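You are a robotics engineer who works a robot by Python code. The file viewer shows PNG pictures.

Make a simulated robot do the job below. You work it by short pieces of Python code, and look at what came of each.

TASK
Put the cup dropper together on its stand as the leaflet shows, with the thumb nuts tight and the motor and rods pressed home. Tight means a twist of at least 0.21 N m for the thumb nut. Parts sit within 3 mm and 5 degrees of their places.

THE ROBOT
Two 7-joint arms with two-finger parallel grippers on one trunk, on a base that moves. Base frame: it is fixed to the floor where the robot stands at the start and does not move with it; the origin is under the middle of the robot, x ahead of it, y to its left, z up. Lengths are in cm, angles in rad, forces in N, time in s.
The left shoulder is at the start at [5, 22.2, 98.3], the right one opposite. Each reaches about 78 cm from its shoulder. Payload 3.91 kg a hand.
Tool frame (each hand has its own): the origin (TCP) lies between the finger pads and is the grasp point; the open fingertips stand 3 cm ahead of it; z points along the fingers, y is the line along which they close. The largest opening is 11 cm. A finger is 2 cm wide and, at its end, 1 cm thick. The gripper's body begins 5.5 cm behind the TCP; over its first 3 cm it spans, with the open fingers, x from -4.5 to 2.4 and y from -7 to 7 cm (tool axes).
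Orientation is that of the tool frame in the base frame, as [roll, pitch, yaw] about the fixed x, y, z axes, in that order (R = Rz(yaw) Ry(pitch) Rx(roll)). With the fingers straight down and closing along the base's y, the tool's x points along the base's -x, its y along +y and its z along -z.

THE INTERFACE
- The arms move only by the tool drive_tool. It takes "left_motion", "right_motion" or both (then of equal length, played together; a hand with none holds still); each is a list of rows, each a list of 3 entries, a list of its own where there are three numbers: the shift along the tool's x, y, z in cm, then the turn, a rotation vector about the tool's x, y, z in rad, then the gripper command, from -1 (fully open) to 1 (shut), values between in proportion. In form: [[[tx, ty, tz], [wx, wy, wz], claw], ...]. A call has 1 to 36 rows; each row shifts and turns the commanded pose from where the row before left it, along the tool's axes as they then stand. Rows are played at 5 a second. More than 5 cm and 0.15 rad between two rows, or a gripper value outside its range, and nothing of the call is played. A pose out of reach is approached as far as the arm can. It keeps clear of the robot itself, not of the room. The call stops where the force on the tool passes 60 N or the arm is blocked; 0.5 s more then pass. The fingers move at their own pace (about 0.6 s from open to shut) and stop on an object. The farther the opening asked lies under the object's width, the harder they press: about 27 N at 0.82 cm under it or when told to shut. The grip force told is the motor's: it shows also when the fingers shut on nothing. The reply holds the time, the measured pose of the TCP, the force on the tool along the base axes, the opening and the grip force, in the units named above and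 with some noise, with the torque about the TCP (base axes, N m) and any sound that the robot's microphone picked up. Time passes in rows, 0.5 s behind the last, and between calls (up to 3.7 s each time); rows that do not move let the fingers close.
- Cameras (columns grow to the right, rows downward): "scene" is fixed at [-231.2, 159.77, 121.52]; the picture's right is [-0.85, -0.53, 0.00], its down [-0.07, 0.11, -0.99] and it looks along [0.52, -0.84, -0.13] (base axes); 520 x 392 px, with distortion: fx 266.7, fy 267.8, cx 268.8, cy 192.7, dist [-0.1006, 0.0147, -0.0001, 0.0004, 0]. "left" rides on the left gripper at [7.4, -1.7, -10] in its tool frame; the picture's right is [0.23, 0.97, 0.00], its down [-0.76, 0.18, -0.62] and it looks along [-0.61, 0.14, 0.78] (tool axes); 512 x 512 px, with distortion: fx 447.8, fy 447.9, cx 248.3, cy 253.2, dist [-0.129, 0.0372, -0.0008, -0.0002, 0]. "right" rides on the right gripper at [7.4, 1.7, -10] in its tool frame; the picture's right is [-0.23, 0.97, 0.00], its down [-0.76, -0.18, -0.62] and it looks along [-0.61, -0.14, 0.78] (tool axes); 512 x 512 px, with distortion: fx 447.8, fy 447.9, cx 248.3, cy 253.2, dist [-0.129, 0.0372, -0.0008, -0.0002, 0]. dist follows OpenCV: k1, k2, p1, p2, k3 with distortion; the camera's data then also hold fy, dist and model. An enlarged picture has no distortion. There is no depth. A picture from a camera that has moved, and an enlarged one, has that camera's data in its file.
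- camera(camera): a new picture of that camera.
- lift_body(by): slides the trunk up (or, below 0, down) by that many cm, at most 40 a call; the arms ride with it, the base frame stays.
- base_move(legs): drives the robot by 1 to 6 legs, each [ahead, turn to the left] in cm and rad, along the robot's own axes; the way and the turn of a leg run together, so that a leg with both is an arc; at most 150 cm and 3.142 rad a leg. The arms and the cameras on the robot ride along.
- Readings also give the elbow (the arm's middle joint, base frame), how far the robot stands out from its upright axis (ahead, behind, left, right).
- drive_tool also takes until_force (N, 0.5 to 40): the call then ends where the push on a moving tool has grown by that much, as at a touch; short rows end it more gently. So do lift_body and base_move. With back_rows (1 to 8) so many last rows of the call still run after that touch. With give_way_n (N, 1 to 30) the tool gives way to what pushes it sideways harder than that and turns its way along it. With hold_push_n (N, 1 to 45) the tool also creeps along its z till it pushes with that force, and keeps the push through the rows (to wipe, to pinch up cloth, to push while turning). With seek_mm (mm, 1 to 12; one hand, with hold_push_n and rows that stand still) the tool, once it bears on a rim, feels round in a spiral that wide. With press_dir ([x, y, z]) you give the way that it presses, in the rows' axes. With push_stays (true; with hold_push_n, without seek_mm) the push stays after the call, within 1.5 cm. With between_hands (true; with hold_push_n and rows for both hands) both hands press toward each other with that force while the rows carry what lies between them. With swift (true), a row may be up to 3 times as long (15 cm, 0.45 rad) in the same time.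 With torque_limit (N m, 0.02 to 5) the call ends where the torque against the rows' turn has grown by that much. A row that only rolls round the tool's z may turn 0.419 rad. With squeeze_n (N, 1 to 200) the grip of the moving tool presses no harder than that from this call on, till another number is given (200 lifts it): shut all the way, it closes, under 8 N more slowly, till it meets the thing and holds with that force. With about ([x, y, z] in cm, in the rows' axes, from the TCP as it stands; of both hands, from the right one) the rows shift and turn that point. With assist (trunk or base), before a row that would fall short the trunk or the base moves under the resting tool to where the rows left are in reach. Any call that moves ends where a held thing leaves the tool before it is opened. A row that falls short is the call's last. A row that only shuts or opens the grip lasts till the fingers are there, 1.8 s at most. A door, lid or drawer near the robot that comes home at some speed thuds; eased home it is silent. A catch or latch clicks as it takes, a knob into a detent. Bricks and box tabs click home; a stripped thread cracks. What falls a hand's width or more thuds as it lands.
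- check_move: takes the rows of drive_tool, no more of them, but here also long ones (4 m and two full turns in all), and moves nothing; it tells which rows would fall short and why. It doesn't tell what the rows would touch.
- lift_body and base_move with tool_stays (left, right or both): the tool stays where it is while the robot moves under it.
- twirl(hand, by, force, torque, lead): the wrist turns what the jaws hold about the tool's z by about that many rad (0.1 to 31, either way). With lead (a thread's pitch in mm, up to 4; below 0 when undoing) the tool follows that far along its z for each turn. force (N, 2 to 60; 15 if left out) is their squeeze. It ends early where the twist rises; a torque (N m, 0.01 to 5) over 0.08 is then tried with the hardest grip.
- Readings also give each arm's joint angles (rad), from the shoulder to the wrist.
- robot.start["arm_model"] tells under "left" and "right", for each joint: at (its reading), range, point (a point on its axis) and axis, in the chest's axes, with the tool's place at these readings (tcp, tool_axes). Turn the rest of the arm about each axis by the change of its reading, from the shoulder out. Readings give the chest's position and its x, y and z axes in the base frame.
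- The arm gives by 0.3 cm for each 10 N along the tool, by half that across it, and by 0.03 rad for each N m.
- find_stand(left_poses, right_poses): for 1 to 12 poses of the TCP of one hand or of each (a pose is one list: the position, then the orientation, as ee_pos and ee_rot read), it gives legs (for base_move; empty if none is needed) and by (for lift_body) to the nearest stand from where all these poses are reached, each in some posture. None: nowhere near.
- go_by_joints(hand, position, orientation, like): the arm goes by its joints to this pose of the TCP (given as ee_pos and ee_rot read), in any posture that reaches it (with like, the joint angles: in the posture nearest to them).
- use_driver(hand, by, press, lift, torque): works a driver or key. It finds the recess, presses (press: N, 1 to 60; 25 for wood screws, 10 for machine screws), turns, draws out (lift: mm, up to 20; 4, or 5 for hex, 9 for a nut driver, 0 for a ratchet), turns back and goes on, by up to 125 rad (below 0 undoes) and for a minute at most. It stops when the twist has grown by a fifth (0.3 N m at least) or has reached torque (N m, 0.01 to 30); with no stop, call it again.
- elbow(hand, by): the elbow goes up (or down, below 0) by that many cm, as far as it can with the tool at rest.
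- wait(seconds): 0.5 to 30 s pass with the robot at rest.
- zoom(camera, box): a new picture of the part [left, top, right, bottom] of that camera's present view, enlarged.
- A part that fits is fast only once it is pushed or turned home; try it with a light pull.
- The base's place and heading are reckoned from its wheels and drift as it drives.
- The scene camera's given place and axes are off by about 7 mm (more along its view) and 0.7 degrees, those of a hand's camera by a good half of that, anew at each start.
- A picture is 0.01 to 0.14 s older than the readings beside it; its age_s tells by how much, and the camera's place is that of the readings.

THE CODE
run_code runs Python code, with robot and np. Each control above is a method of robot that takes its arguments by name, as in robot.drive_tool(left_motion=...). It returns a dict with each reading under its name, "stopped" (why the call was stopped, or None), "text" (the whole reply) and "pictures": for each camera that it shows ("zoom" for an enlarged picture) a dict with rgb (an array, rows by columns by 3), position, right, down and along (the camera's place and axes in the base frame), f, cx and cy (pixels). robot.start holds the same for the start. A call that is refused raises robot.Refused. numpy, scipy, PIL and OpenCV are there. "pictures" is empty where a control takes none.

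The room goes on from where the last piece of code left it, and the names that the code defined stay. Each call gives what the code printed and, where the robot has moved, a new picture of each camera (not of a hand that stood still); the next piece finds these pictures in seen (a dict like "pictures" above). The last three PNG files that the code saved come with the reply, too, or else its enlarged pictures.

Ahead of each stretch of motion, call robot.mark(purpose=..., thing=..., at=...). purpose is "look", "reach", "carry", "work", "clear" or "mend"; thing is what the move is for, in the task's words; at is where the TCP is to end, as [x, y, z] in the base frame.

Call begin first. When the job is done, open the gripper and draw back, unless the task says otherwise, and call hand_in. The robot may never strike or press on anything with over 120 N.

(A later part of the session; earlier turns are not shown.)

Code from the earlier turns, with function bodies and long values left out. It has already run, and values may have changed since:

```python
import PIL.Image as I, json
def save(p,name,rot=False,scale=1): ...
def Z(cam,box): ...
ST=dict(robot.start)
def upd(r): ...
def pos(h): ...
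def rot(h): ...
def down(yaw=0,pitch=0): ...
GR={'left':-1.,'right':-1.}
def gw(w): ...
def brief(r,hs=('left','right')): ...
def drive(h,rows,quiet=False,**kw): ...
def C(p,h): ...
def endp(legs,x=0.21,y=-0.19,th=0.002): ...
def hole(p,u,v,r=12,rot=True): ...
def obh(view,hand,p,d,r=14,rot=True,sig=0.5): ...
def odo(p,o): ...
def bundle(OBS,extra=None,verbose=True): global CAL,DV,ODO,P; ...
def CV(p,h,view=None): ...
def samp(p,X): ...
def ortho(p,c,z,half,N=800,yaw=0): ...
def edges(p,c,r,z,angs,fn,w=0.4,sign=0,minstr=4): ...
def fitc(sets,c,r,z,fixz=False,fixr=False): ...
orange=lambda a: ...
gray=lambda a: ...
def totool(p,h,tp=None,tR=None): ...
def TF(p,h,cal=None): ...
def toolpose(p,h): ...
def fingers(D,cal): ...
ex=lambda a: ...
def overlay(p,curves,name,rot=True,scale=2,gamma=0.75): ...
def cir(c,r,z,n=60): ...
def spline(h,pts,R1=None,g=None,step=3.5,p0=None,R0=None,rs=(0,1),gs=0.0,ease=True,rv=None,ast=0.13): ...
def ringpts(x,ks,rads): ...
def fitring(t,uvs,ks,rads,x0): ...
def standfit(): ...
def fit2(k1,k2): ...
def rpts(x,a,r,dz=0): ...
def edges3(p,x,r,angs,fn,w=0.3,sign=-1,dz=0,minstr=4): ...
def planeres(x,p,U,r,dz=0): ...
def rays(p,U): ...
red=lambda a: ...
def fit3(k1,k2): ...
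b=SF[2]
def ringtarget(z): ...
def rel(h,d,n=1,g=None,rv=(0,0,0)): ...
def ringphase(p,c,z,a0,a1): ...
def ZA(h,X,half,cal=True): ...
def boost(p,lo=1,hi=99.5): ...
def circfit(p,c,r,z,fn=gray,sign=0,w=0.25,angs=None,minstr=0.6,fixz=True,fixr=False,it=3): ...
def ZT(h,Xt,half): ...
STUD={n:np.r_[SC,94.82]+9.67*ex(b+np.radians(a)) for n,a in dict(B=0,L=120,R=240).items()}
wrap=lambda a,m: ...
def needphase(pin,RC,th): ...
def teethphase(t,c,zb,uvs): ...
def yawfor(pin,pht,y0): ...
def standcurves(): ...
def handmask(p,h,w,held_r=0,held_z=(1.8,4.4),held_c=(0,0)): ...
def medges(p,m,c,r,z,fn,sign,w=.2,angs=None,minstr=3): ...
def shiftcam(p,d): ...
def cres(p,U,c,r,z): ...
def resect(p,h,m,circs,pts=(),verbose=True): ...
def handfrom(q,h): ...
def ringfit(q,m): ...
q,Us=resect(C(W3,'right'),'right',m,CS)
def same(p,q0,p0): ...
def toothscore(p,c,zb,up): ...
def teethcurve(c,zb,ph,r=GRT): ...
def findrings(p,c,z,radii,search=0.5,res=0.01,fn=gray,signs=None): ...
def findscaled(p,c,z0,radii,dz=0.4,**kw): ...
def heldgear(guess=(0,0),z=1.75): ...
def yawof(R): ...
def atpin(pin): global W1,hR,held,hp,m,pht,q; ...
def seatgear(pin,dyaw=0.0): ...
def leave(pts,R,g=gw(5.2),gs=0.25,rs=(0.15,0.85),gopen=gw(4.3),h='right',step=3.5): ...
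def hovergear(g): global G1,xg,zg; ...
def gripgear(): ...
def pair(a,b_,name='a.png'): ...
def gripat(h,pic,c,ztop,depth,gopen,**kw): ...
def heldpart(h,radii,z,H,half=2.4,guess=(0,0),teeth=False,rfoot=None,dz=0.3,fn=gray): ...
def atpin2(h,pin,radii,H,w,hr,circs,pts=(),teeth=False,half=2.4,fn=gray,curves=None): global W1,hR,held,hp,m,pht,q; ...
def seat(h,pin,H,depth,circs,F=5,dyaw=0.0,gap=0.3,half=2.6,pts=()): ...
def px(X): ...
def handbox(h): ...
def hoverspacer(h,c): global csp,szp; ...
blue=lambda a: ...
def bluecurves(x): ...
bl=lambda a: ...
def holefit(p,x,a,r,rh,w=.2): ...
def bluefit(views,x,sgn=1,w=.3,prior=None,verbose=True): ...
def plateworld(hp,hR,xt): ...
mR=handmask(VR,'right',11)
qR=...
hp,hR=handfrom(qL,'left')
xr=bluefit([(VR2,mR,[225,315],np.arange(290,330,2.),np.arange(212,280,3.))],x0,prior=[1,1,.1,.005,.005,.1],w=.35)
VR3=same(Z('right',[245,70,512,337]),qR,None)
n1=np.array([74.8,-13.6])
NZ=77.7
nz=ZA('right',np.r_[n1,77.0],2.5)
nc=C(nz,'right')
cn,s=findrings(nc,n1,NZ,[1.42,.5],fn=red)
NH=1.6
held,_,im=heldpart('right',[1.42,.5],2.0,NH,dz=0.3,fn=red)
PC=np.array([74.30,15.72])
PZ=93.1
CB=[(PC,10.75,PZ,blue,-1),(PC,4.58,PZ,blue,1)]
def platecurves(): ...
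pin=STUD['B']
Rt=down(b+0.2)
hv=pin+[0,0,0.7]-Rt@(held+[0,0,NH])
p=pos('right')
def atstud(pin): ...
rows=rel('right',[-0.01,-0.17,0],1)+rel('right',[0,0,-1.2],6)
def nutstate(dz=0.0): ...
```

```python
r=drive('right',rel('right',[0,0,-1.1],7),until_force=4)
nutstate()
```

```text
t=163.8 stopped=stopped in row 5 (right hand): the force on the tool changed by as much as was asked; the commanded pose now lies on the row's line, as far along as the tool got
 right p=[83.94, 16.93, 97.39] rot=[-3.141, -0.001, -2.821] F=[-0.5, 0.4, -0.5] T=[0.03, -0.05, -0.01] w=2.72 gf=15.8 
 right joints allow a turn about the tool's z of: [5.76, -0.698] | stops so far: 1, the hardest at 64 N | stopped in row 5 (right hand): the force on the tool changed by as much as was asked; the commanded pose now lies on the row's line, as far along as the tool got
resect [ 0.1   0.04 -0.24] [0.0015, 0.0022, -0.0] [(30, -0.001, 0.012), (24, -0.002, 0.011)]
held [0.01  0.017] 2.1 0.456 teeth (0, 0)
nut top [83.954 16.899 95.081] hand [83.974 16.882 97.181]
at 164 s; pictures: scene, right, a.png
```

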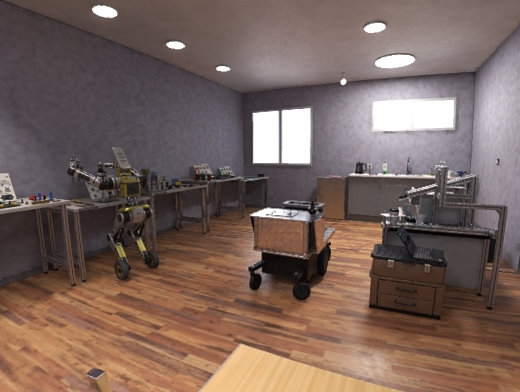

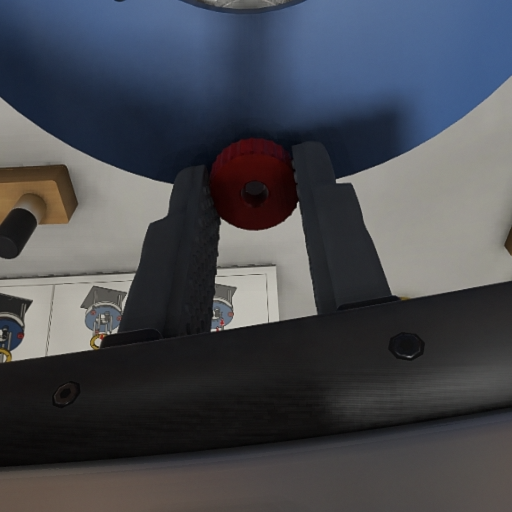

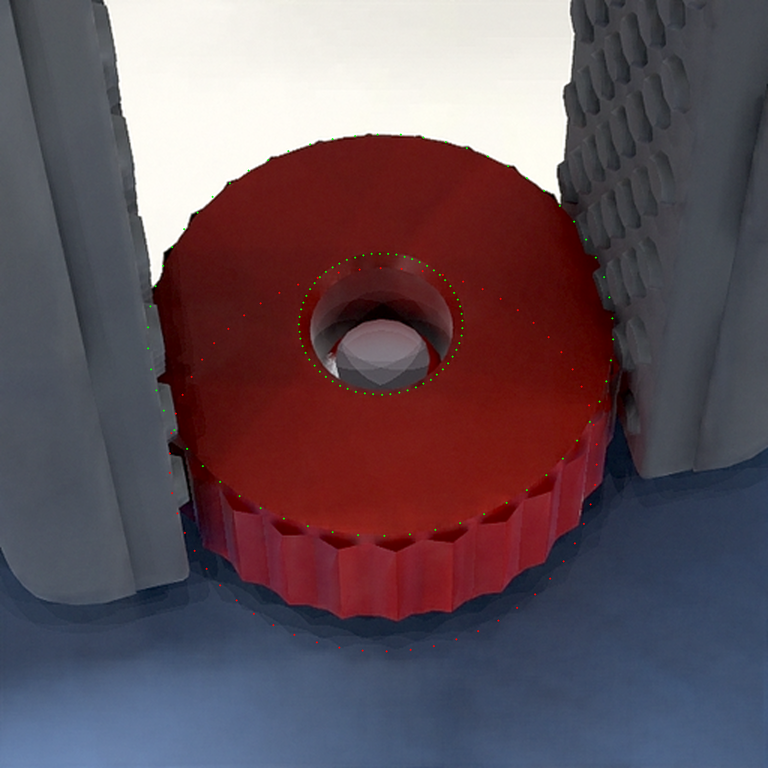

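```python
robot.mark(purpose='work',thing='thumb nut',at=[83.9,16.9,96.7])
r=upd(robot.twirl(hand='right',by=12.5,force=12,torque=0.3,lead=1.25));brief(r,('right',));print(ST['right_joint angles'])
GR['right']=gw(ST['right_gripper_width'])
nutstate()
```

```text
t=201.1 stopped=None
 right p=[83.85, 16.84, 97.14] rot=[3.139, 0.003, 0.386] F=[-0.1, 0.5, -0.2] T=[0.0, 0.02, 0.02] w=4.22 gf=0.1 
 stops so far: 1, the hardest at 64 N | fingers rolled: 12.497 | strokes: 5
[2.07, -0.031, -1.698, 1.101, -1.061, 1.681, 0.731]
resect [-0.03  0.16 -0.03] [-0.002, -0.0018, -0.0006] [(47, 0.0, 0.009), (38, -0.002, 0.014)]
held [-0.01   0.007] 2.1 0.505 teeth (0, 0)
nut top [83.814 16.893 95.009] hand [83.821 16.914 97.109]
at 201 s; pictures: scene, right, a.png
```

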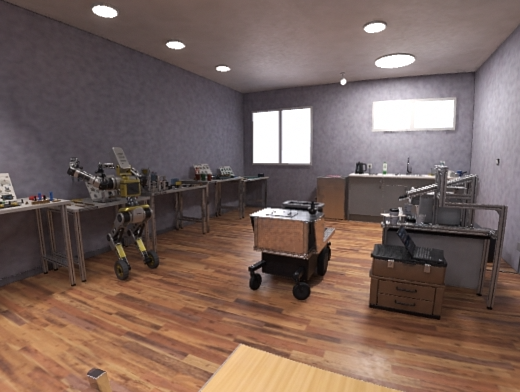

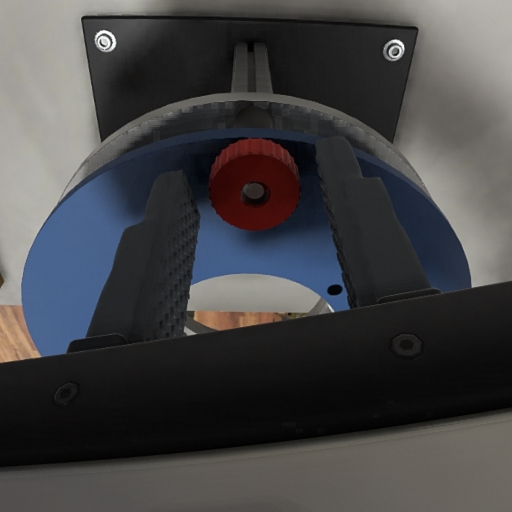

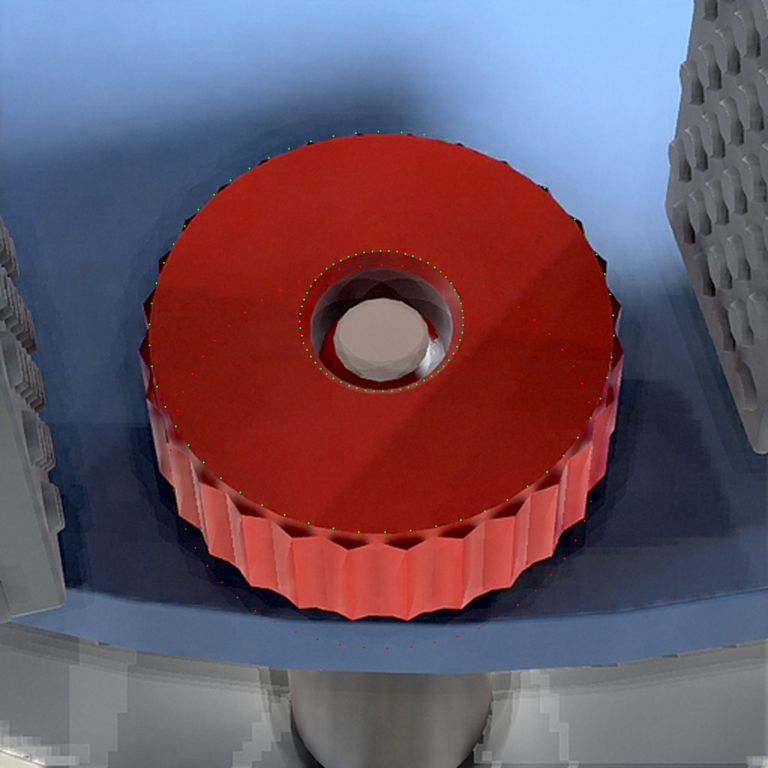

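```python
r=upd(robot.twirl(hand='right',by=31,force=12,torque=0.3,lead=1.25));brief(r,('right',));print(ST['right_joint angles'])
GR['right']=gw(ST['right_gripper_width'])
nutstate()
```

```text
t=274.4 stopped=the twist at the wrist rose to the torque asked for
 right p=[83.96, 16.8, 96.84] rot=[-3.138, 0.005, 0.916] F=[-0.6, 0.2, 0.0] T=[0.03, -0.03, 0.0] w=4.28 gf=0.1 
 stops so far: 1, the hardest at 64 N | fingers rolled: 11.956 | strokes: 9 | stopped: the twist at the wrist rose to the torque asked for
[1.929, -0.026, -1.475, 1.108, -1.278, 1.806, 0.257]
resect [-0.01  0.08 -0.13] [-0.004, -0.0016, -0.0004] [(14, -0.006, 0.009), (53, 0.009, 0.014)]
held [-0.01   0.005] 2.2 0.609 teeth (0, 0)
nut top [83.841 16.829 94.69 ] hand [83.854 16.853 96.89 ]
at 274 s; pictures: scene, right, a.png
```

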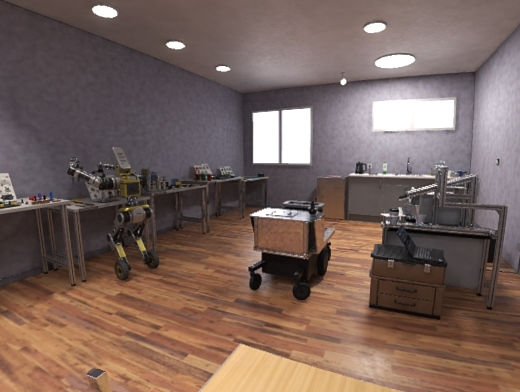

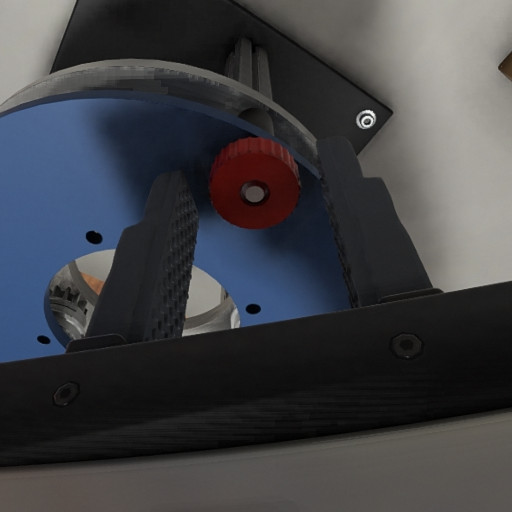

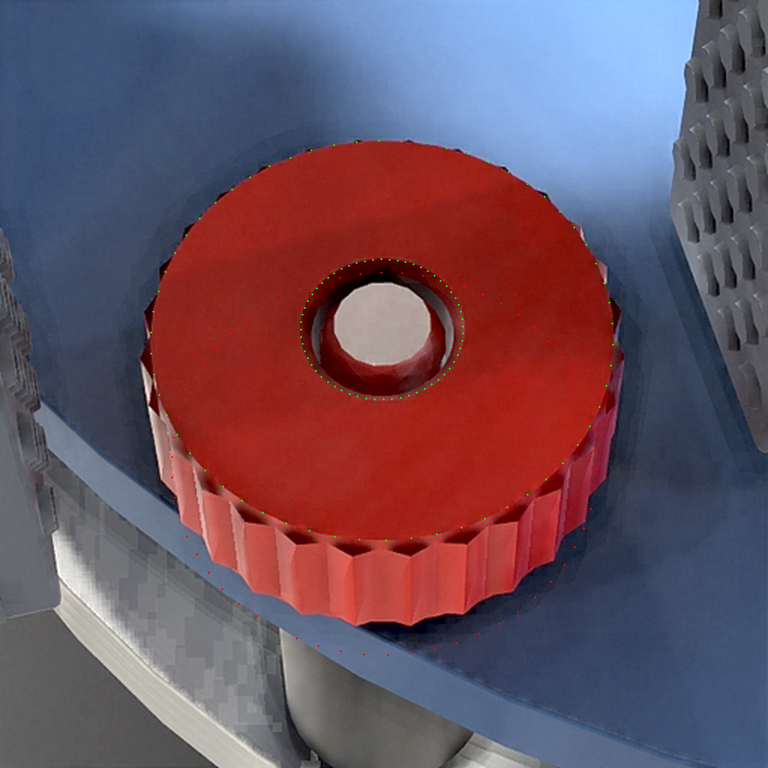

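```python
n2=np.array([66.55,-15.6]);p=pos('right')
robot.mark(purpose='reach',thing='thumb nut',at=[66.55,-15.6,79.7])
rows=spline('right',[p+[0,0,3],[81,10,101],[72,-6,98],[67,-14.5,89],np.r_[n2,82.8]],down(-0.6),rs=(0.1,.8),g=gw(5.0),gs=.2,step=3.5)
print(len(rows),robot.check_move(right_motion=rows)['text'])
r=drive('right',rows)
def hovernut(c):
    global nz,cn
    nz=ZA('right',np.r_[c,77.0],2.5);nc=C(nz,'right');cn,s=findrings(nc,c,NZ,[1.42,.5],fn=red,search=.7);print('nut',cn,s,toolpose(nz,'right')[0])
    overlay(boost(nc),[(cir(cn,1.42,NZ),(0,255,0)),(cir(cn,.5,NZ,20),(0,255,0))],'a.png',gamma=1,scale=1)
hovernut(n2)
```

```text
19 every row is in reach
t=278.7 stopped=None
 right p=[66.6, -15.54, 82.97] rot=[3.141, 0.002, 2.541] F=[-0.6, -0.1, 0.9] T=[-0.01, -0.01, 0.01] w=4.98 gf=0.0 
 right joints allow a turn about the tool's z of: [4.363, -1.396] | stops so far: 1, the hardest at 64 N
nut [ 66.6 -15.5] 0.616 [ 66.497 -15.499  83.049]
at 279 s; pictures: scene, right, a.png
```

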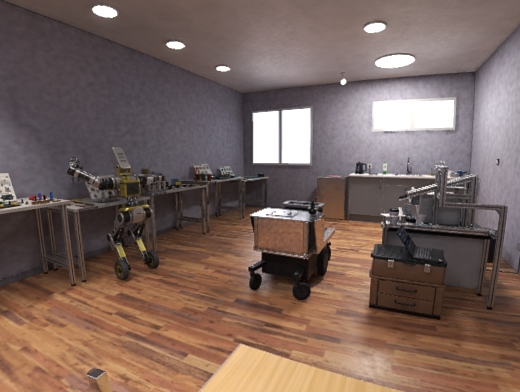

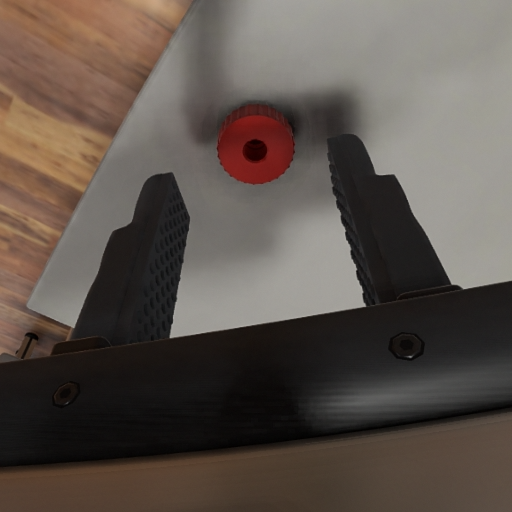

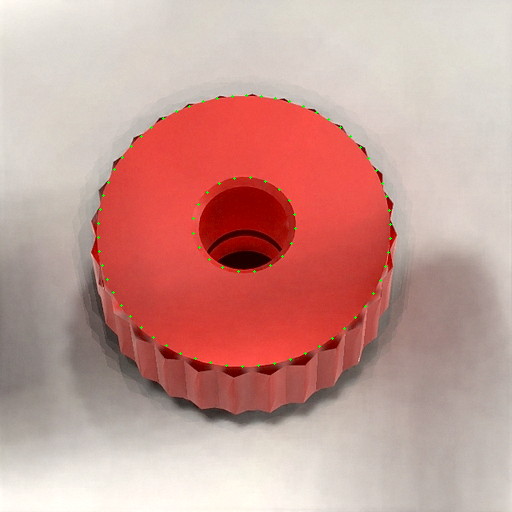

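```python
gripat('right',nz,cn,NZ,1.0,4.3,squeeze_n=20);assert 2.6<ST['right_gripper_width']<3.2
held,_,im=heldpart('right',[1.42,.5],2.0,NH,dz=0.2,fn=red)
pin=STUD['L'];Rt=down(-0.3);hv=pin+[0,0,0.9]-Rt@(held+[0,0,NH]);p=pos('right')
rows=spline('right',[p+[0,0,3],[67.5,-12,92],[69,-1,100.3],[69,14,101.5],hv+[0,-1.5,1],hv],Rt,rs=(0.3,0.9),step=3.7)
print(len(rows),robot.check_move(right_motion=rows)['text'])
robot.mark(purpose='carry',thing='thumb nut',at=(hv-[0,0,2.0]).tolist())
r=drive('right',rows)
atstud(pin)
```

```text
t=281.0 stopped=None
 right p=[66.48, -15.43, 79.59] rot=[-3.14, 0.0, 2.541] F=[0.2, 0.4, -0.1] T=[0.02, 0.0, -0.02] w=2.74 gf=16.2 
 right joints allow a turn about the tool's z of: [4.363, -1.396] | stops so far: 1, the hardest at 64 N
held [-0.01   0.023] 1.9 0.402 teeth (0, 0)
16 every row is in reach
t=284.6 stopped=None
 right p=[68.53, 23.55, 99.16] rot=[3.141, 0.005, 2.835] F=[0.2, 0.3, 0.2] T=[0.0, 0.02, 0.0] w=2.74 gf=16.2 
 right joints allow a turn about the tool's z of: [3.665, -1.92] | stops so far: 1, the hardest at 64 N
held [-0.01   0.023] 1.9 0.458 teeth (0, 0)
resect [ 0.06 -0.01 -0.05] [-0.0004, -0.0007, 0.0002] [(31, 0.0, 0.01), (32, 0.0, 0.012)]
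reading [68.53 23.55 99.16] fit [68.513 23.442 99.138] foot - target [0.112 0.036 0.818]
at 285 s; pictures: scene, right, a.png, b.png
```

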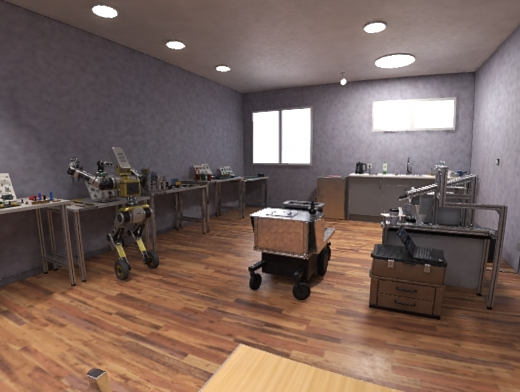

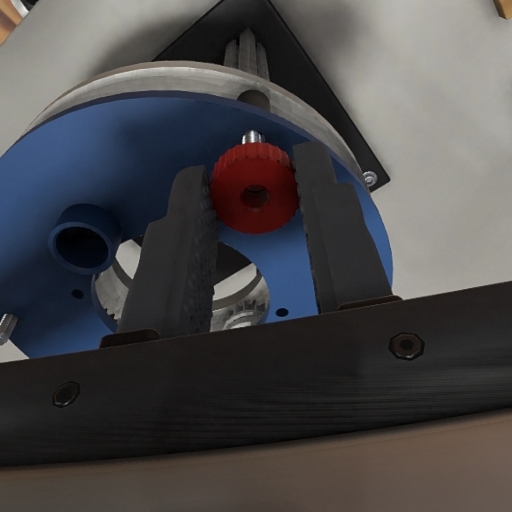

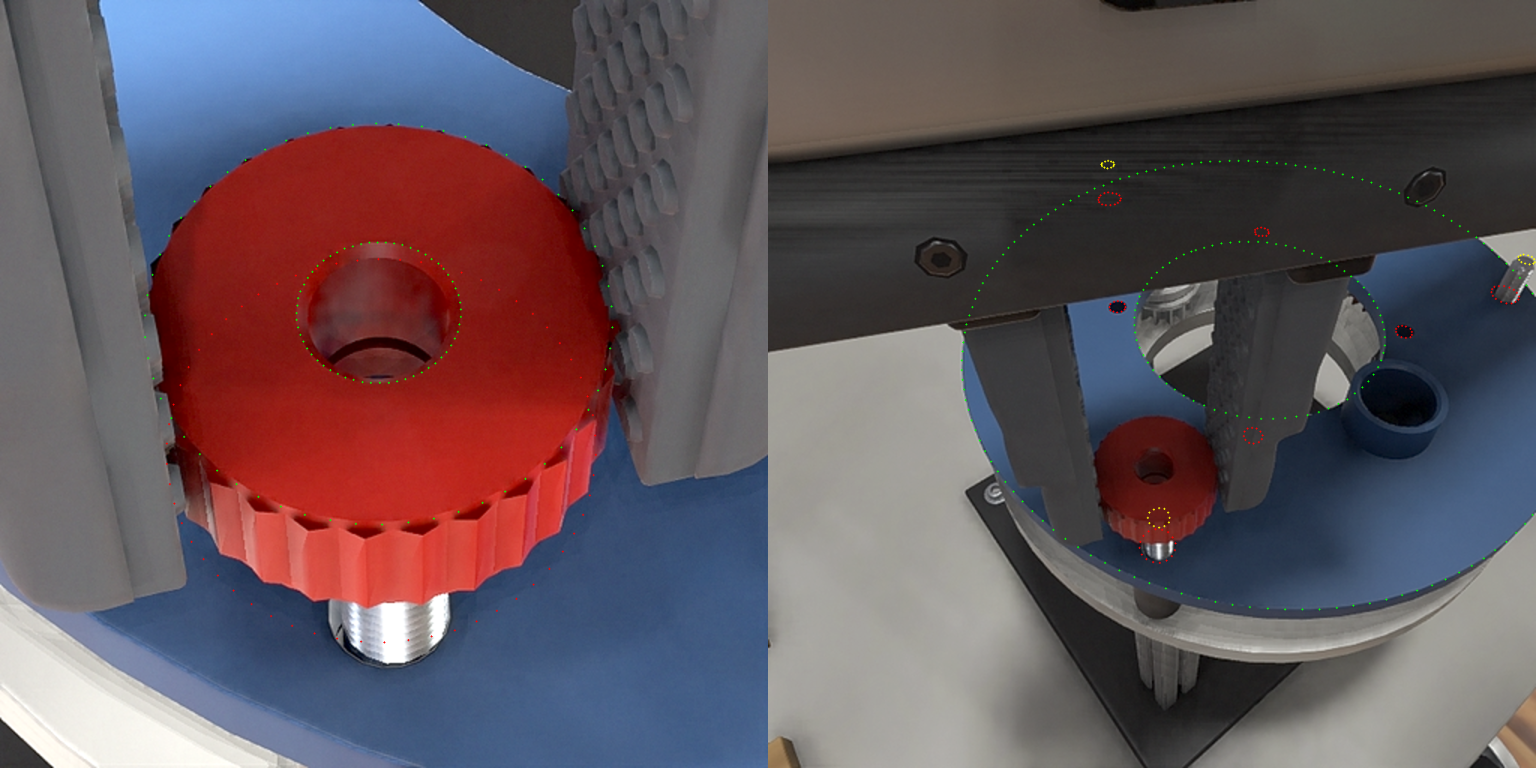

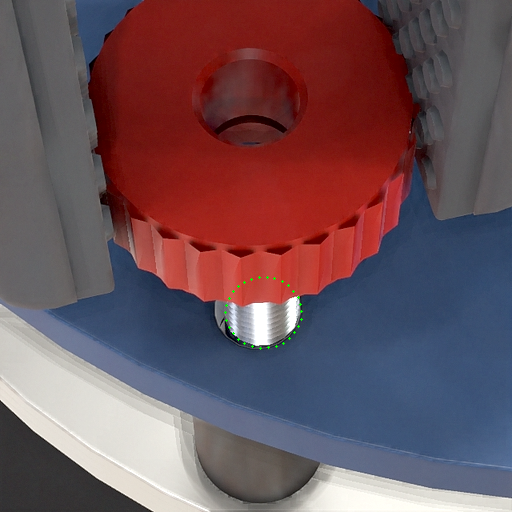

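```python
def setnut(pin):
    off=hp+hR@(held+[0,0,NH])-pin
    rows=rel('right',[-off[0],-off[1],-(off[2]-0.25)],1)+rel('right',[0,0,-1.0],3)+rel('right',[0,0,-0.9],5)
    r=drive('right',rows,until_force=4);nutstate()
    return r
def runnut(pin):
    robot.mark(purpose='work',thing='thumb nut',at=[float(pin[0]),float(pin[1]),96.8])
    r=upd(robot.twirl(hand='right',by=31,force=12,torque=0.3,lead=1.25));brief(r,('right',));print(ST['right_joint angles'])
    GR['right']=gw(ST['right_gripper_width']);nutstate()
r=setnut(pin)
if r['stopped'] and abs(pos('right')[2]-held[2]-95.3)<0.3: runnut(pin)
```

```text
t=285.9 stopped=stopped in row 4 (right hand): the force on the tool changed by as much as was asked; the commanded pose now lies on the row's line, as far along as the tool got
 right p=[68.31, 23.48, 98.2] rot=[3.139, 0.003, 2.836] F=[-0.8, 0.5, -1.0] T=[0.07, 0.02, 0.01] w=2.74 gf=16.2 
 right joints allow a turn about the tool's z of: [3.84, -1.92] | stops so far: 1, the hardest at 64 N | stopped in row 4 (right hand): the force on the tool changed by as much as was asked; the commanded pose now lies on the row's line, as far along as the tool got
resect [-0.01  0.06 -0.03] [0.0008, -0.0001, 0.0002] [(24, 0.0, 0.017), (25, 0.002, 0.014)]
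held [-0.071  0.017] 2.0 0.515 teeth (0, 0)
nut top [68.463 23.425 96.245] hand [68.382 23.423 98.245]
at 286 s; pictures: scene, right, a.png
```

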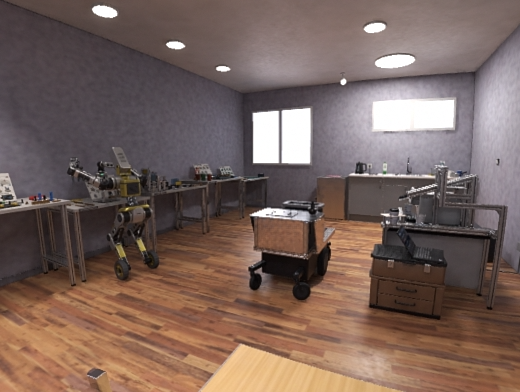

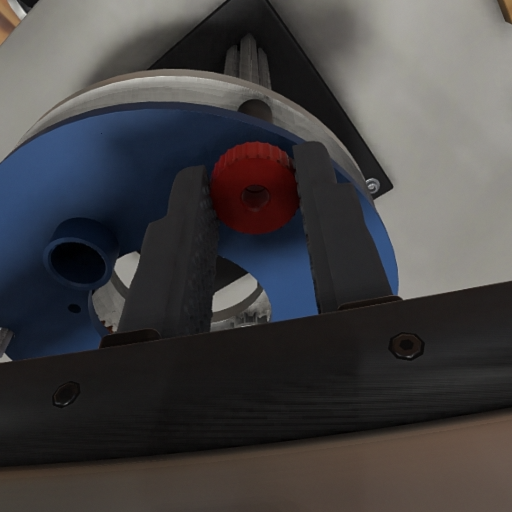

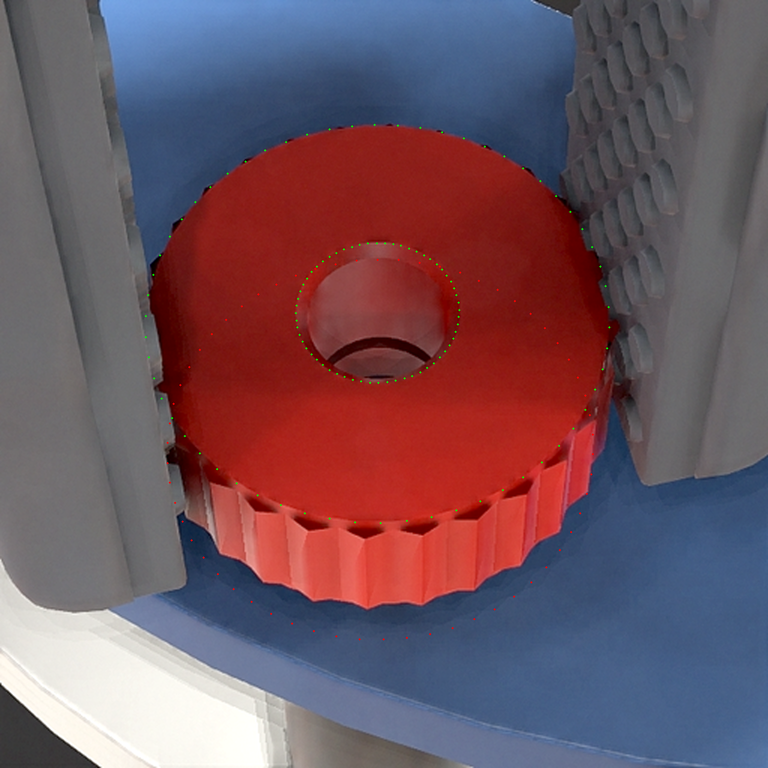

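```python
r=drive('right',rel('right',[-0.04,0.04,0],1)+rel('right',[0,0,-1.45],7),until_force=7);nutstate()
if r['stopped'] and abs(pos('right')[2]-2.0-95.3)<0.3: runnut(pin)
```

```text
t=288.2 stopped=stopped in row 8 (right hand): the force on the tool changed by as much as was asked; the commanded pose now lies on the row's line, as far along as the tool got
 right p=[68.29, 23.53, 97.35] rot=[3.136, -0.003, 2.847] F=[-0.2, 2.7, 1.0] T=[0.02, 0.03, -0.01] w=2.74 gf=16.5 
 right joints allow a turn about the tool's z of: [4.014, -1.92] | stops so far: 1, the hardest at 64 N | stopped in row 8 (right hand): the force on the tool changed by as much as was asked; the commanded pose now lies on the row's line, as far along as the tool got
resect [-0.03 -0.04 -0.03] [-0.0, 0.0004, -0.0003] [(20, 0.002, 0.009), (18, -0.001, 0.016)]
held [-0.061  0.017] 2.0 0.489 teeth (0, 0)
nut top [68.407 23.477 95.302] hand [68.347 23.466 97.302]
t=355.6 stopped=None
 right p=[68.34, 23.54, 96.93] rot=[-3.133, 0.013, -0.842] F=[-0.5, 0.2, 0.1] T=[-0.01, -0.01, -0.02] w=4.36 gf=0.2 
 stops so far: 1, the hardest at 64 N | fingers rolled: 22.515 | strokes: 8
[2.264, -0.106, -1.639, 1.511, -0.869, 1.473, 2.395]
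resect [ 0.05  0.19 -0.19] [-0.0072, 0.0003, 0.0001] [(24, 0.001, 0.009), (23, -0.002, 0.01)]
held [0.049 0.014] 2.1 0.59 teeth (0, 0)
nut top [68.419 23.6   94.628] hand [68.401 23.627 96.729]
at 356 s; pictures: scene, right, a.png
```

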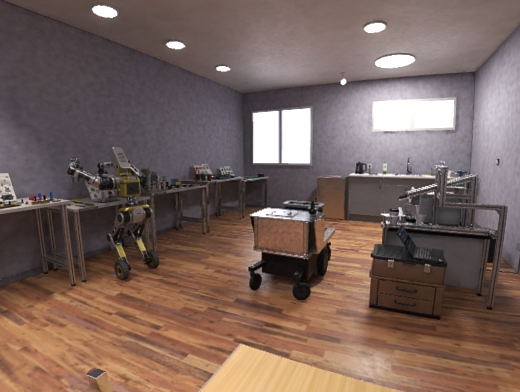

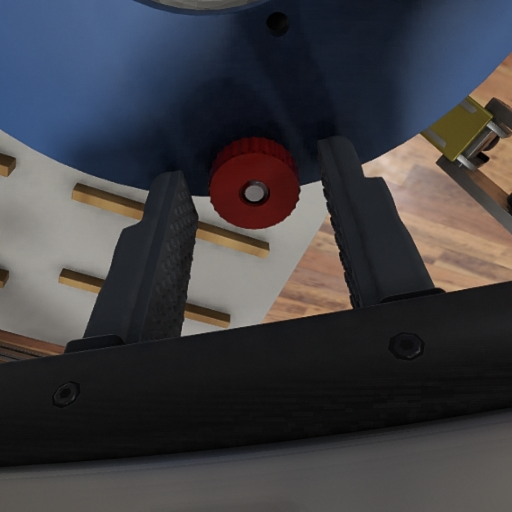

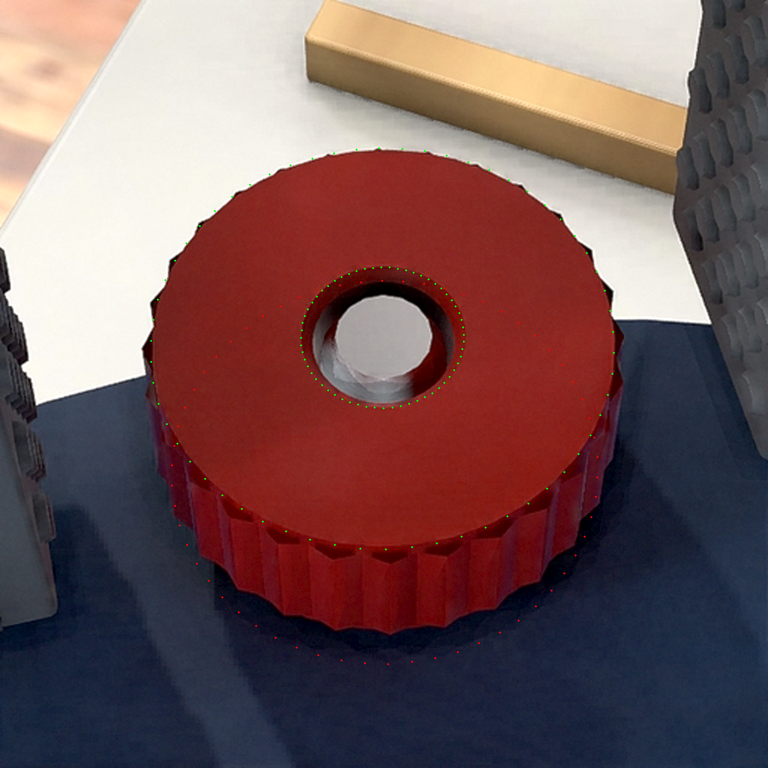

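```python
runnut(pin)
```

```text
t=394.1 stopped=it turns too hard, or the strokes slip, at about 0.29 N m
 right p=[68.36, 23.52, 96.91] rot=[-3.139, -0.014, 1.333] F=[0.5, 0.2, 0.6] T=[-0.03, -0.03, -0.01] w=4.31 gf=0.1 
 stops so far: 1, the hardest at 64 N | fingers rolled: 3.91 | strokes: 5 | stopped: it turns too hard, or the strokes slip, at about 0.29 N m
[1.969, -0.131, -1.347, 1.511, -1.183, 1.737, 0.379]
resect [ 0.12 -0.06 -0.06] [0.0004, 0.0011, 0.0003] [(19, 0.002, 0.01), (23, -0.002, 0.015)]
held [0.039 0.014] 2.1 0.651 teeth (0, 0)
nut top [68.486 23.454 94.808] hand [68.461 23.389 96.907]
at 394 s; pictures: scene, right, a.png
```

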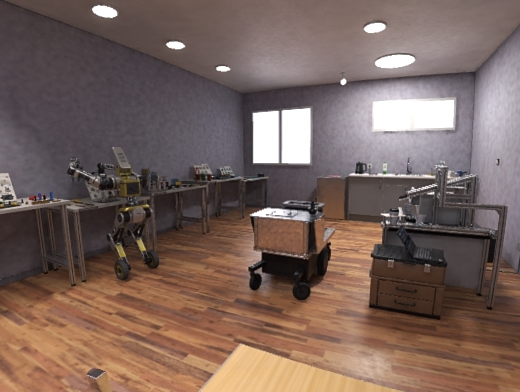

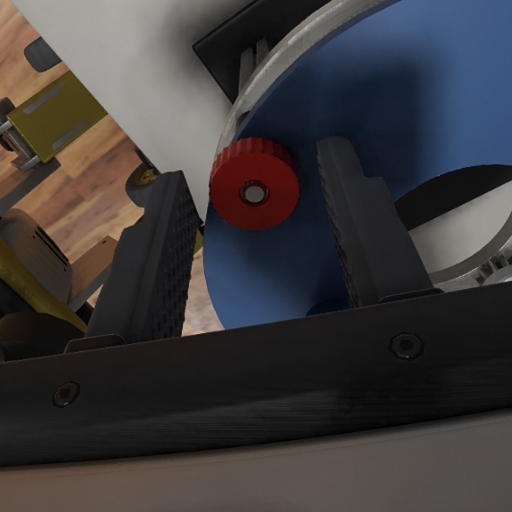

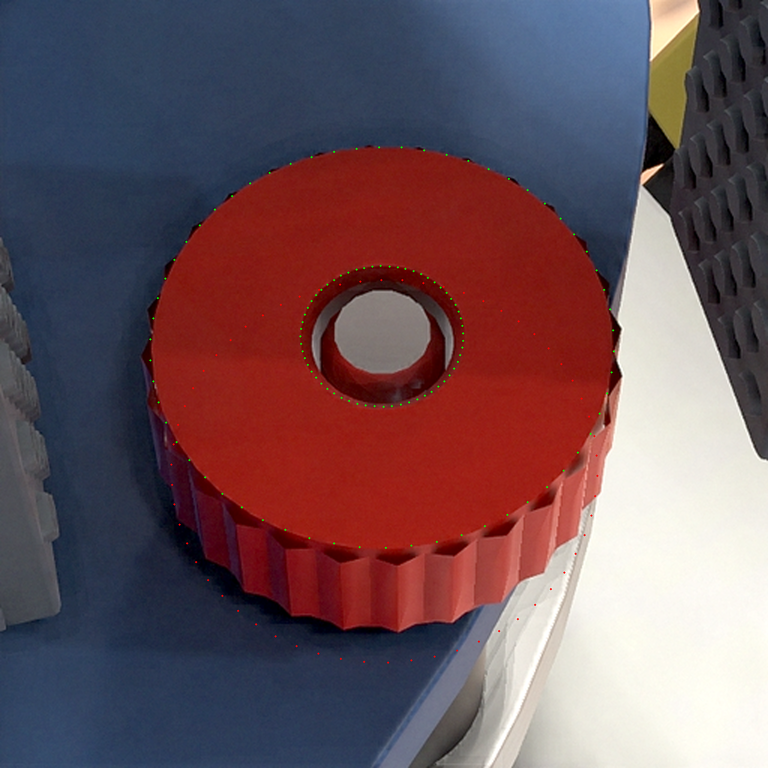

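```python
n3c=np.array([64.35,-3.9]);p=pos('right')
robot.mark(purpose='reach',thing='thumb nut',at=[64.35,-3.9,79.7])
rows=spline('right',[p+[0,0,3],[68,16,101],[66.3,1,99.5],[64.8,-3.8,92],np.r_[n3c,82.8]],down(-0.1),rs=(0.08,.62),g=gw(5.0),gs=.2,step=3.3,ast=.145)
print(len(rows),robot.check_move(right_motion=rows)['text'])
r=drive('right',rows);hovernut(n3c)
```

```text
23 every row is in reach
t=399.1 stopped=None
 right p=[64.4, -3.8, 82.75] rot=[3.141, 0.002, 3.039] F=[0.7, 0.5, 0.9] T=[0.0, -0.01, 0.0] w=5.04 gf=0.1 
 right joints allow a turn about the tool's z of: [4.538, -1.571] | stops so far: 1, the hardest at 64 N
nut [64.51 -3.68] 0.571 [64.441 -3.783 82.844]
at 399 s; pictures: scene, right, a.png
```

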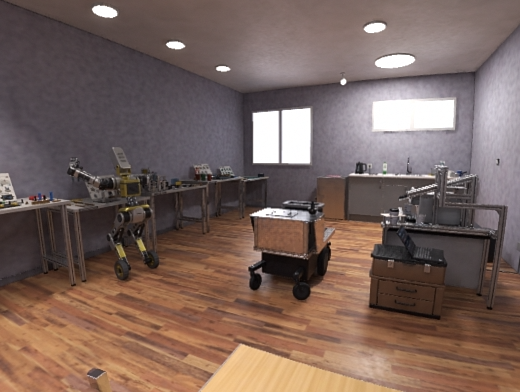

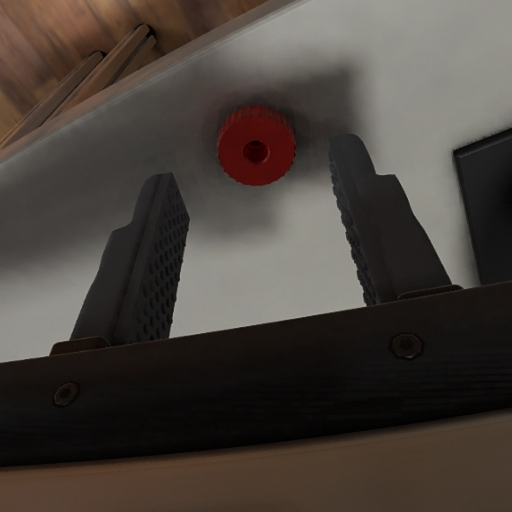

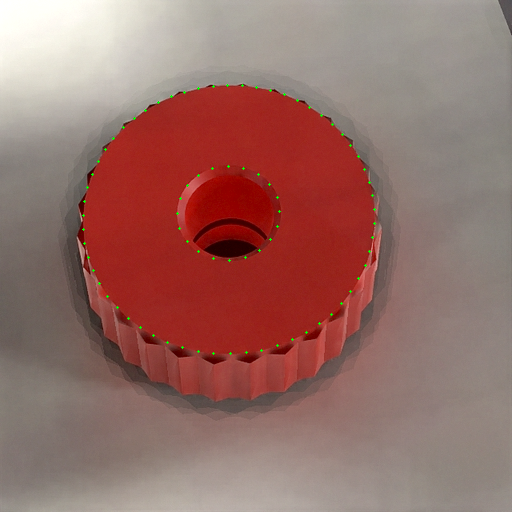

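```python
gripat('right',nz,cn,NZ,1.0,4.3,squeeze_n=20);assert 2.6<ST['right_gripper_width']<3.2
held,_,im=heldpart('right',[1.42,.5],2.0,NH,dz=0.2,fn=red)
pin=STUD['R'];Rt=down(0.1);hv=pin+[0,0,0.9]-Rt@(held+[0,0,NH]);p=pos('right')
rows=spline('right',[p+[0,0,3],p+[0.2,0,12],[66.3,-1,99.5],hv+[-0.8,-1.6,1.5],hv],Rt,rs=(0.4,0.9),step=3.4)
print(len(rows),robot.check_move(right_motion=rows)['text'])
robot.mark(purpose='carry',thing='thumb nut',at=(hv-[0,0,2.0]).tolist())
r=drive('right',rows)
atstud(pin)
```

```text
t=400.9 stopped=None
 right p=[64.5, -3.99, 79.69] rot=[3.141, 0.0, 3.039] F=[0.0, 0.2, 0.2] T=[0.01, -0.01, 0.03] w=2.72 gf=14.5 
 right joints allow a turn about the tool's z of: [4.363, -1.571] | stops so far: 1, the hardest at 64 N
held [0.19  0.007] 2.1 0.399 teeth (0, 0)
10 every row is in reach
t=403.4 stopped=None
 right p=[70.66, 6.68, 99.49] rot=[-3.136, 0.004, -3.043] F=[-0.6, 0.7, -0.3] T=[0.01, -0.01, -0.02] w=2.72 gf=16.1 
 right joints allow a turn about the tool's z of: [5.411, -1.396] | stops so far: 1, the hardest at 64 N
held [0.17  0.007] 2.1 0.432 teeth (0, 0)
resect [0.02 0.01 0.01] [0.0001, -0.0002, -0.0] [(29, -0.003, 0.013), (55, 0.001, 0.015)]
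reading [70.66  6.68 99.49] fit [70.634  6.869 99.38 ] foot - target [0.027 0.04  0.859]
at 403 s; pictures: scene, right, a.png, b.png
```

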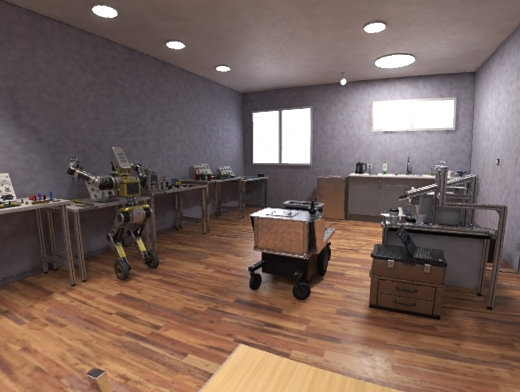

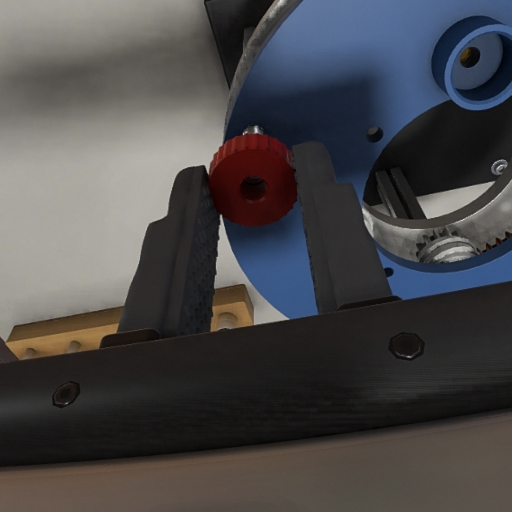

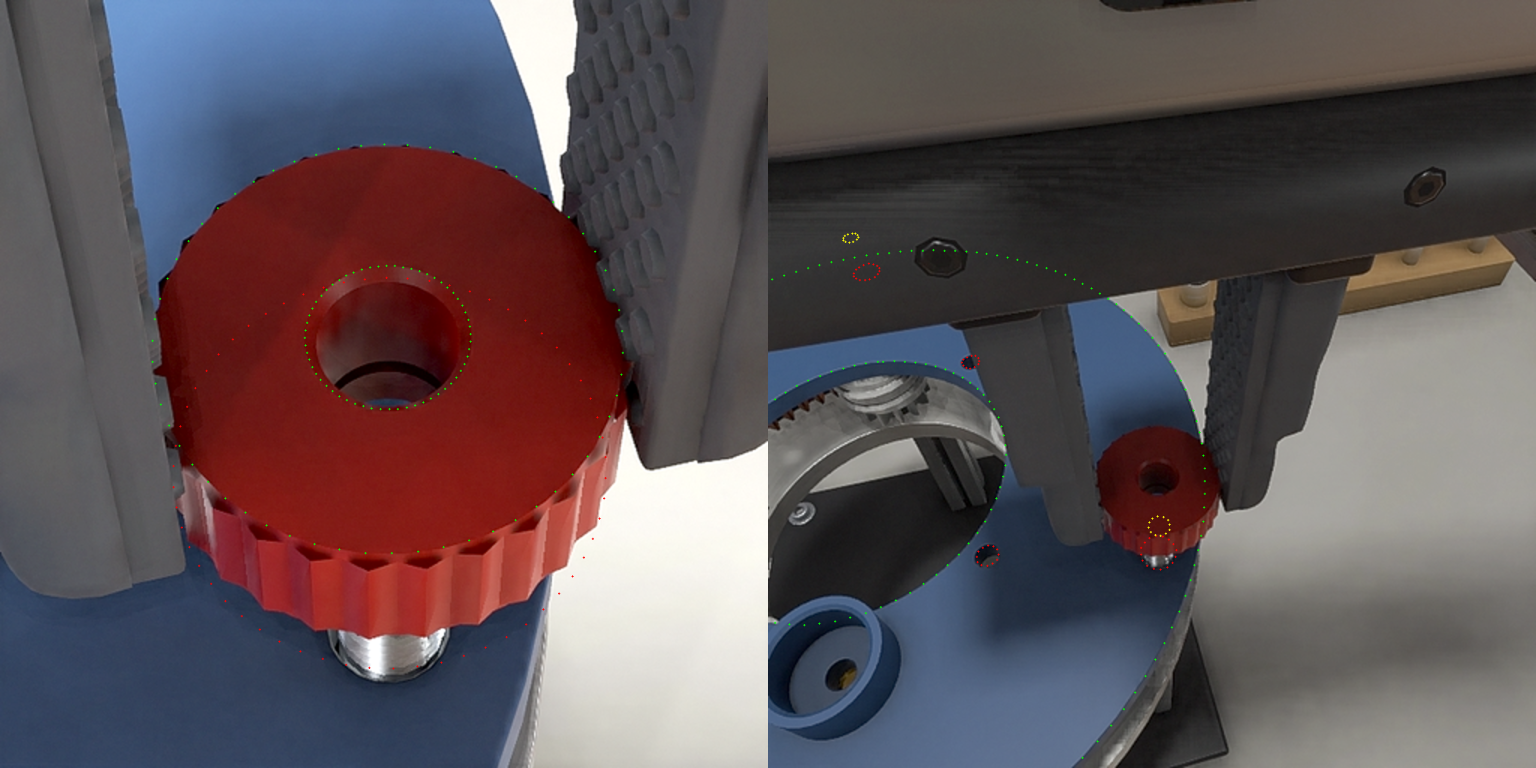

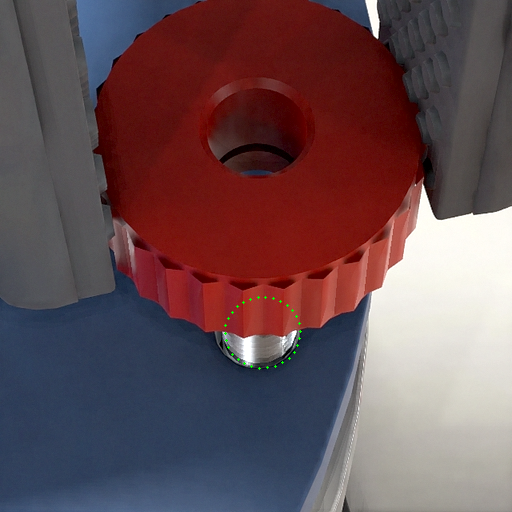

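```python
Vcol=same(Z('right',[412,0,512,115]),q,None)
off=hp+hR@(held+[0,0,NH])-(pin+[0.03,0.03,0])
rows=rel('right',[-off[0],-off[1],-(off[2]-0.25)],1)+rel('right',[0,0,-1.0],3)+rel('right',[0,0,-0.9],5)
r=drive('right',rows,until_force=6);nutstate()
if r['stopped'] and abs(pos('right')[2]-held[2]-95.3)<0.3:
    robot.mark(purpose='work',thing='thumb nut',at=[float(pin[0]),float(pin[1]),96.8])
    drive('right',rel('right',[0,0,0],1,g=gw(3.6))+rel('right',rot('right')@[held[0],0,0.08],1,g=gw(3.6)))
    held=np.array([0,0,2.0]);nutstate()
    runnut(pin)
save(boost(Vcol),'b.png',True,1)
```

```text
t=405.1 stopped=stopped in row 6 (right hand): the force on the tool changed by as much as was asked; the commanded pose now lies on the row's line, as far along as the tool got
 right p=[70.55, 6.79, 97.8] rot=[-3.136, 0.002, -3.043] F=[-0.7, -0.4, 0.1] T=[-0.02, 0.01, -0.02] w=2.72 gf=16.1 
 right joints allow a turn about the tool's z of: [5.411, -1.396] | stops so far: 1, the hardest at 64 N | stopped in row 6 (right hand): the force on the tool changed by as much as was asked; the commanded pose now lies on the row's line, as far along as the tool got
resect [ 0.05 -0.02 -0.1 ] [0.0, 0.0001, -0.0003] [(22, -0.002, 0.017), (24, 0.003, 0.011)]
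held [0.17 0.01] 2.1 0.485 teeth (0, 0)
nut top [70.466  6.906 95.697] hand [70.634  6.923 97.797]
at 405 s; pictures: scene, right, a.png, b.png
```

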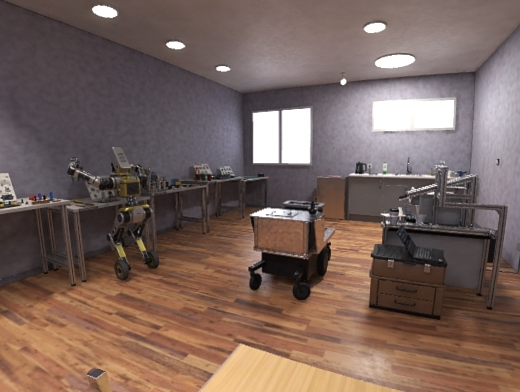

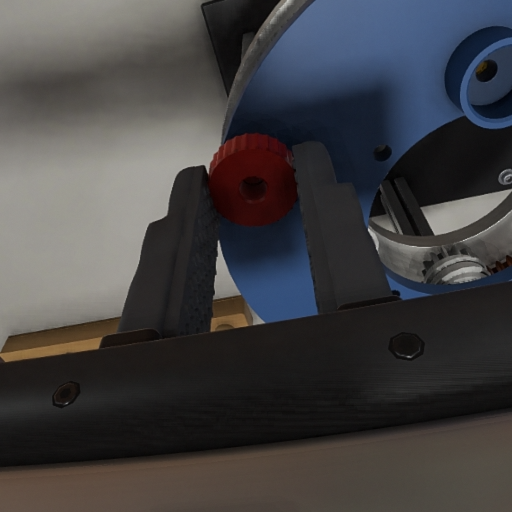

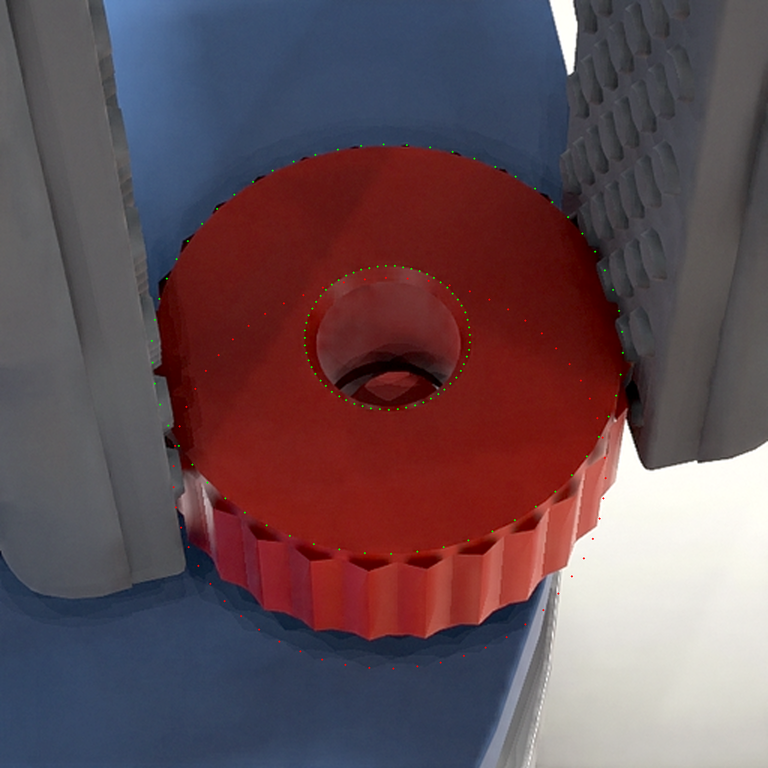

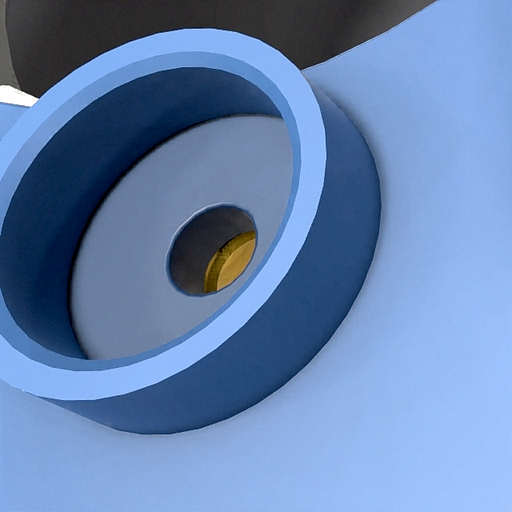

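```python
r=drive('right',rel('right',[-0.02,-0.06,0],1)+rel('right',[0,0,-0.9],5),until_force=7);nutstate()
if r['stopped'] and abs(pos('right')[2]-held[2]-95.28)<0.22:
    robot.mark(purpose='work',thing='thumb nut',at=[float(pin[0]),float(pin[1]),96.8])
    drive('right',rel('right',[0,0,0],1,g=gw(3.6))+rel('right',rot('right')@[held[0],0,0.08],1,g=gw(3.6)))
    held=np.array([0,0,2.0]);nutstate()
    runnut(pin)
```

```text
t=407.0 stopped=stopped in row 6 (right hand): the force on the tool changed by as much as was asked; the commanded pose now lies on the row's line, as far along as the tool got
 right p=[70.65, 6.87, 97.42] rot=[-3.137, 0.003, -3.037] F=[-0.8, -1.0, 0.1] T=[-0.02, 0.01, 0.0] w=2.72 gf=16.0 
 right joints allow a turn about the tool's z of: [5.411, -1.396] | stops so far: 1, the hardest at 64 N | stopped in row 6 (right hand): the force on the tool changed by as much as was asked; the commanded pose now lies on the row's line, as far along as the tool got
resect [ 0.01  0.02 -0.08] [0.0003, 0.0004, 0.0001] [(21, -0.002, 0.012), (24, 0.002, 0.008)]
held [0.19 0.01] 2.1 0.494 teeth (0, 0)
nut top [70.449  6.832 95.254] hand [70.636  6.851 97.354]
t=408.0 stopped=None
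 right p=[70.6, 6.89, 97.28] rot=[-3.137, 0.003, -3.037] F=[0.1, 1.0, -0.1] T=[0.03, 0.03, -0.04] w=3.64 gf=0.0 
 right joints allow a turn about the tool's z of: [5.411, -1.396] | stops so far: 1, the hardest at 64 N
resect [ 0.08  0.1  -0.17] [0.0001, 0.0001, 0.0001] [(24, 0.003, 0.009), (19, -0.002, 0.013)]
held [ 0.09 -0.07] 2.0 0.469 teeth (0, 0)
nut top [70.42   6.848 95.284] hand [70.498  6.936 97.284]
t=468.4 stopped=None
 right p=[70.44, 6.83, 96.81] rot=[3.136, -0.003, -1.828] F=[0.7, -0.6, 0.1] T=[0.0, 0.02, 0.01] w=4.3 gf=0.0 
 stops so far: 1, the hardest at 64 N | fingers rolled: 20.769 | strokes: 7
[2.62, 0.328, -2.079, 1.936, -0.635, 1.279, 3.005]
resect [-0.06  0.06 -0.15] [0.0002, 0.0012, 0.0005] [(42, 0.001, 0.009), (37, -0.001, 0.013)]
held [0.03 0.01] 2.0 0.538 teeth (0, 0)
nut top [70.434  6.802 94.873] hand [70.466  6.835 96.873]
at 468 s; pictures: scene, right, a.png
```

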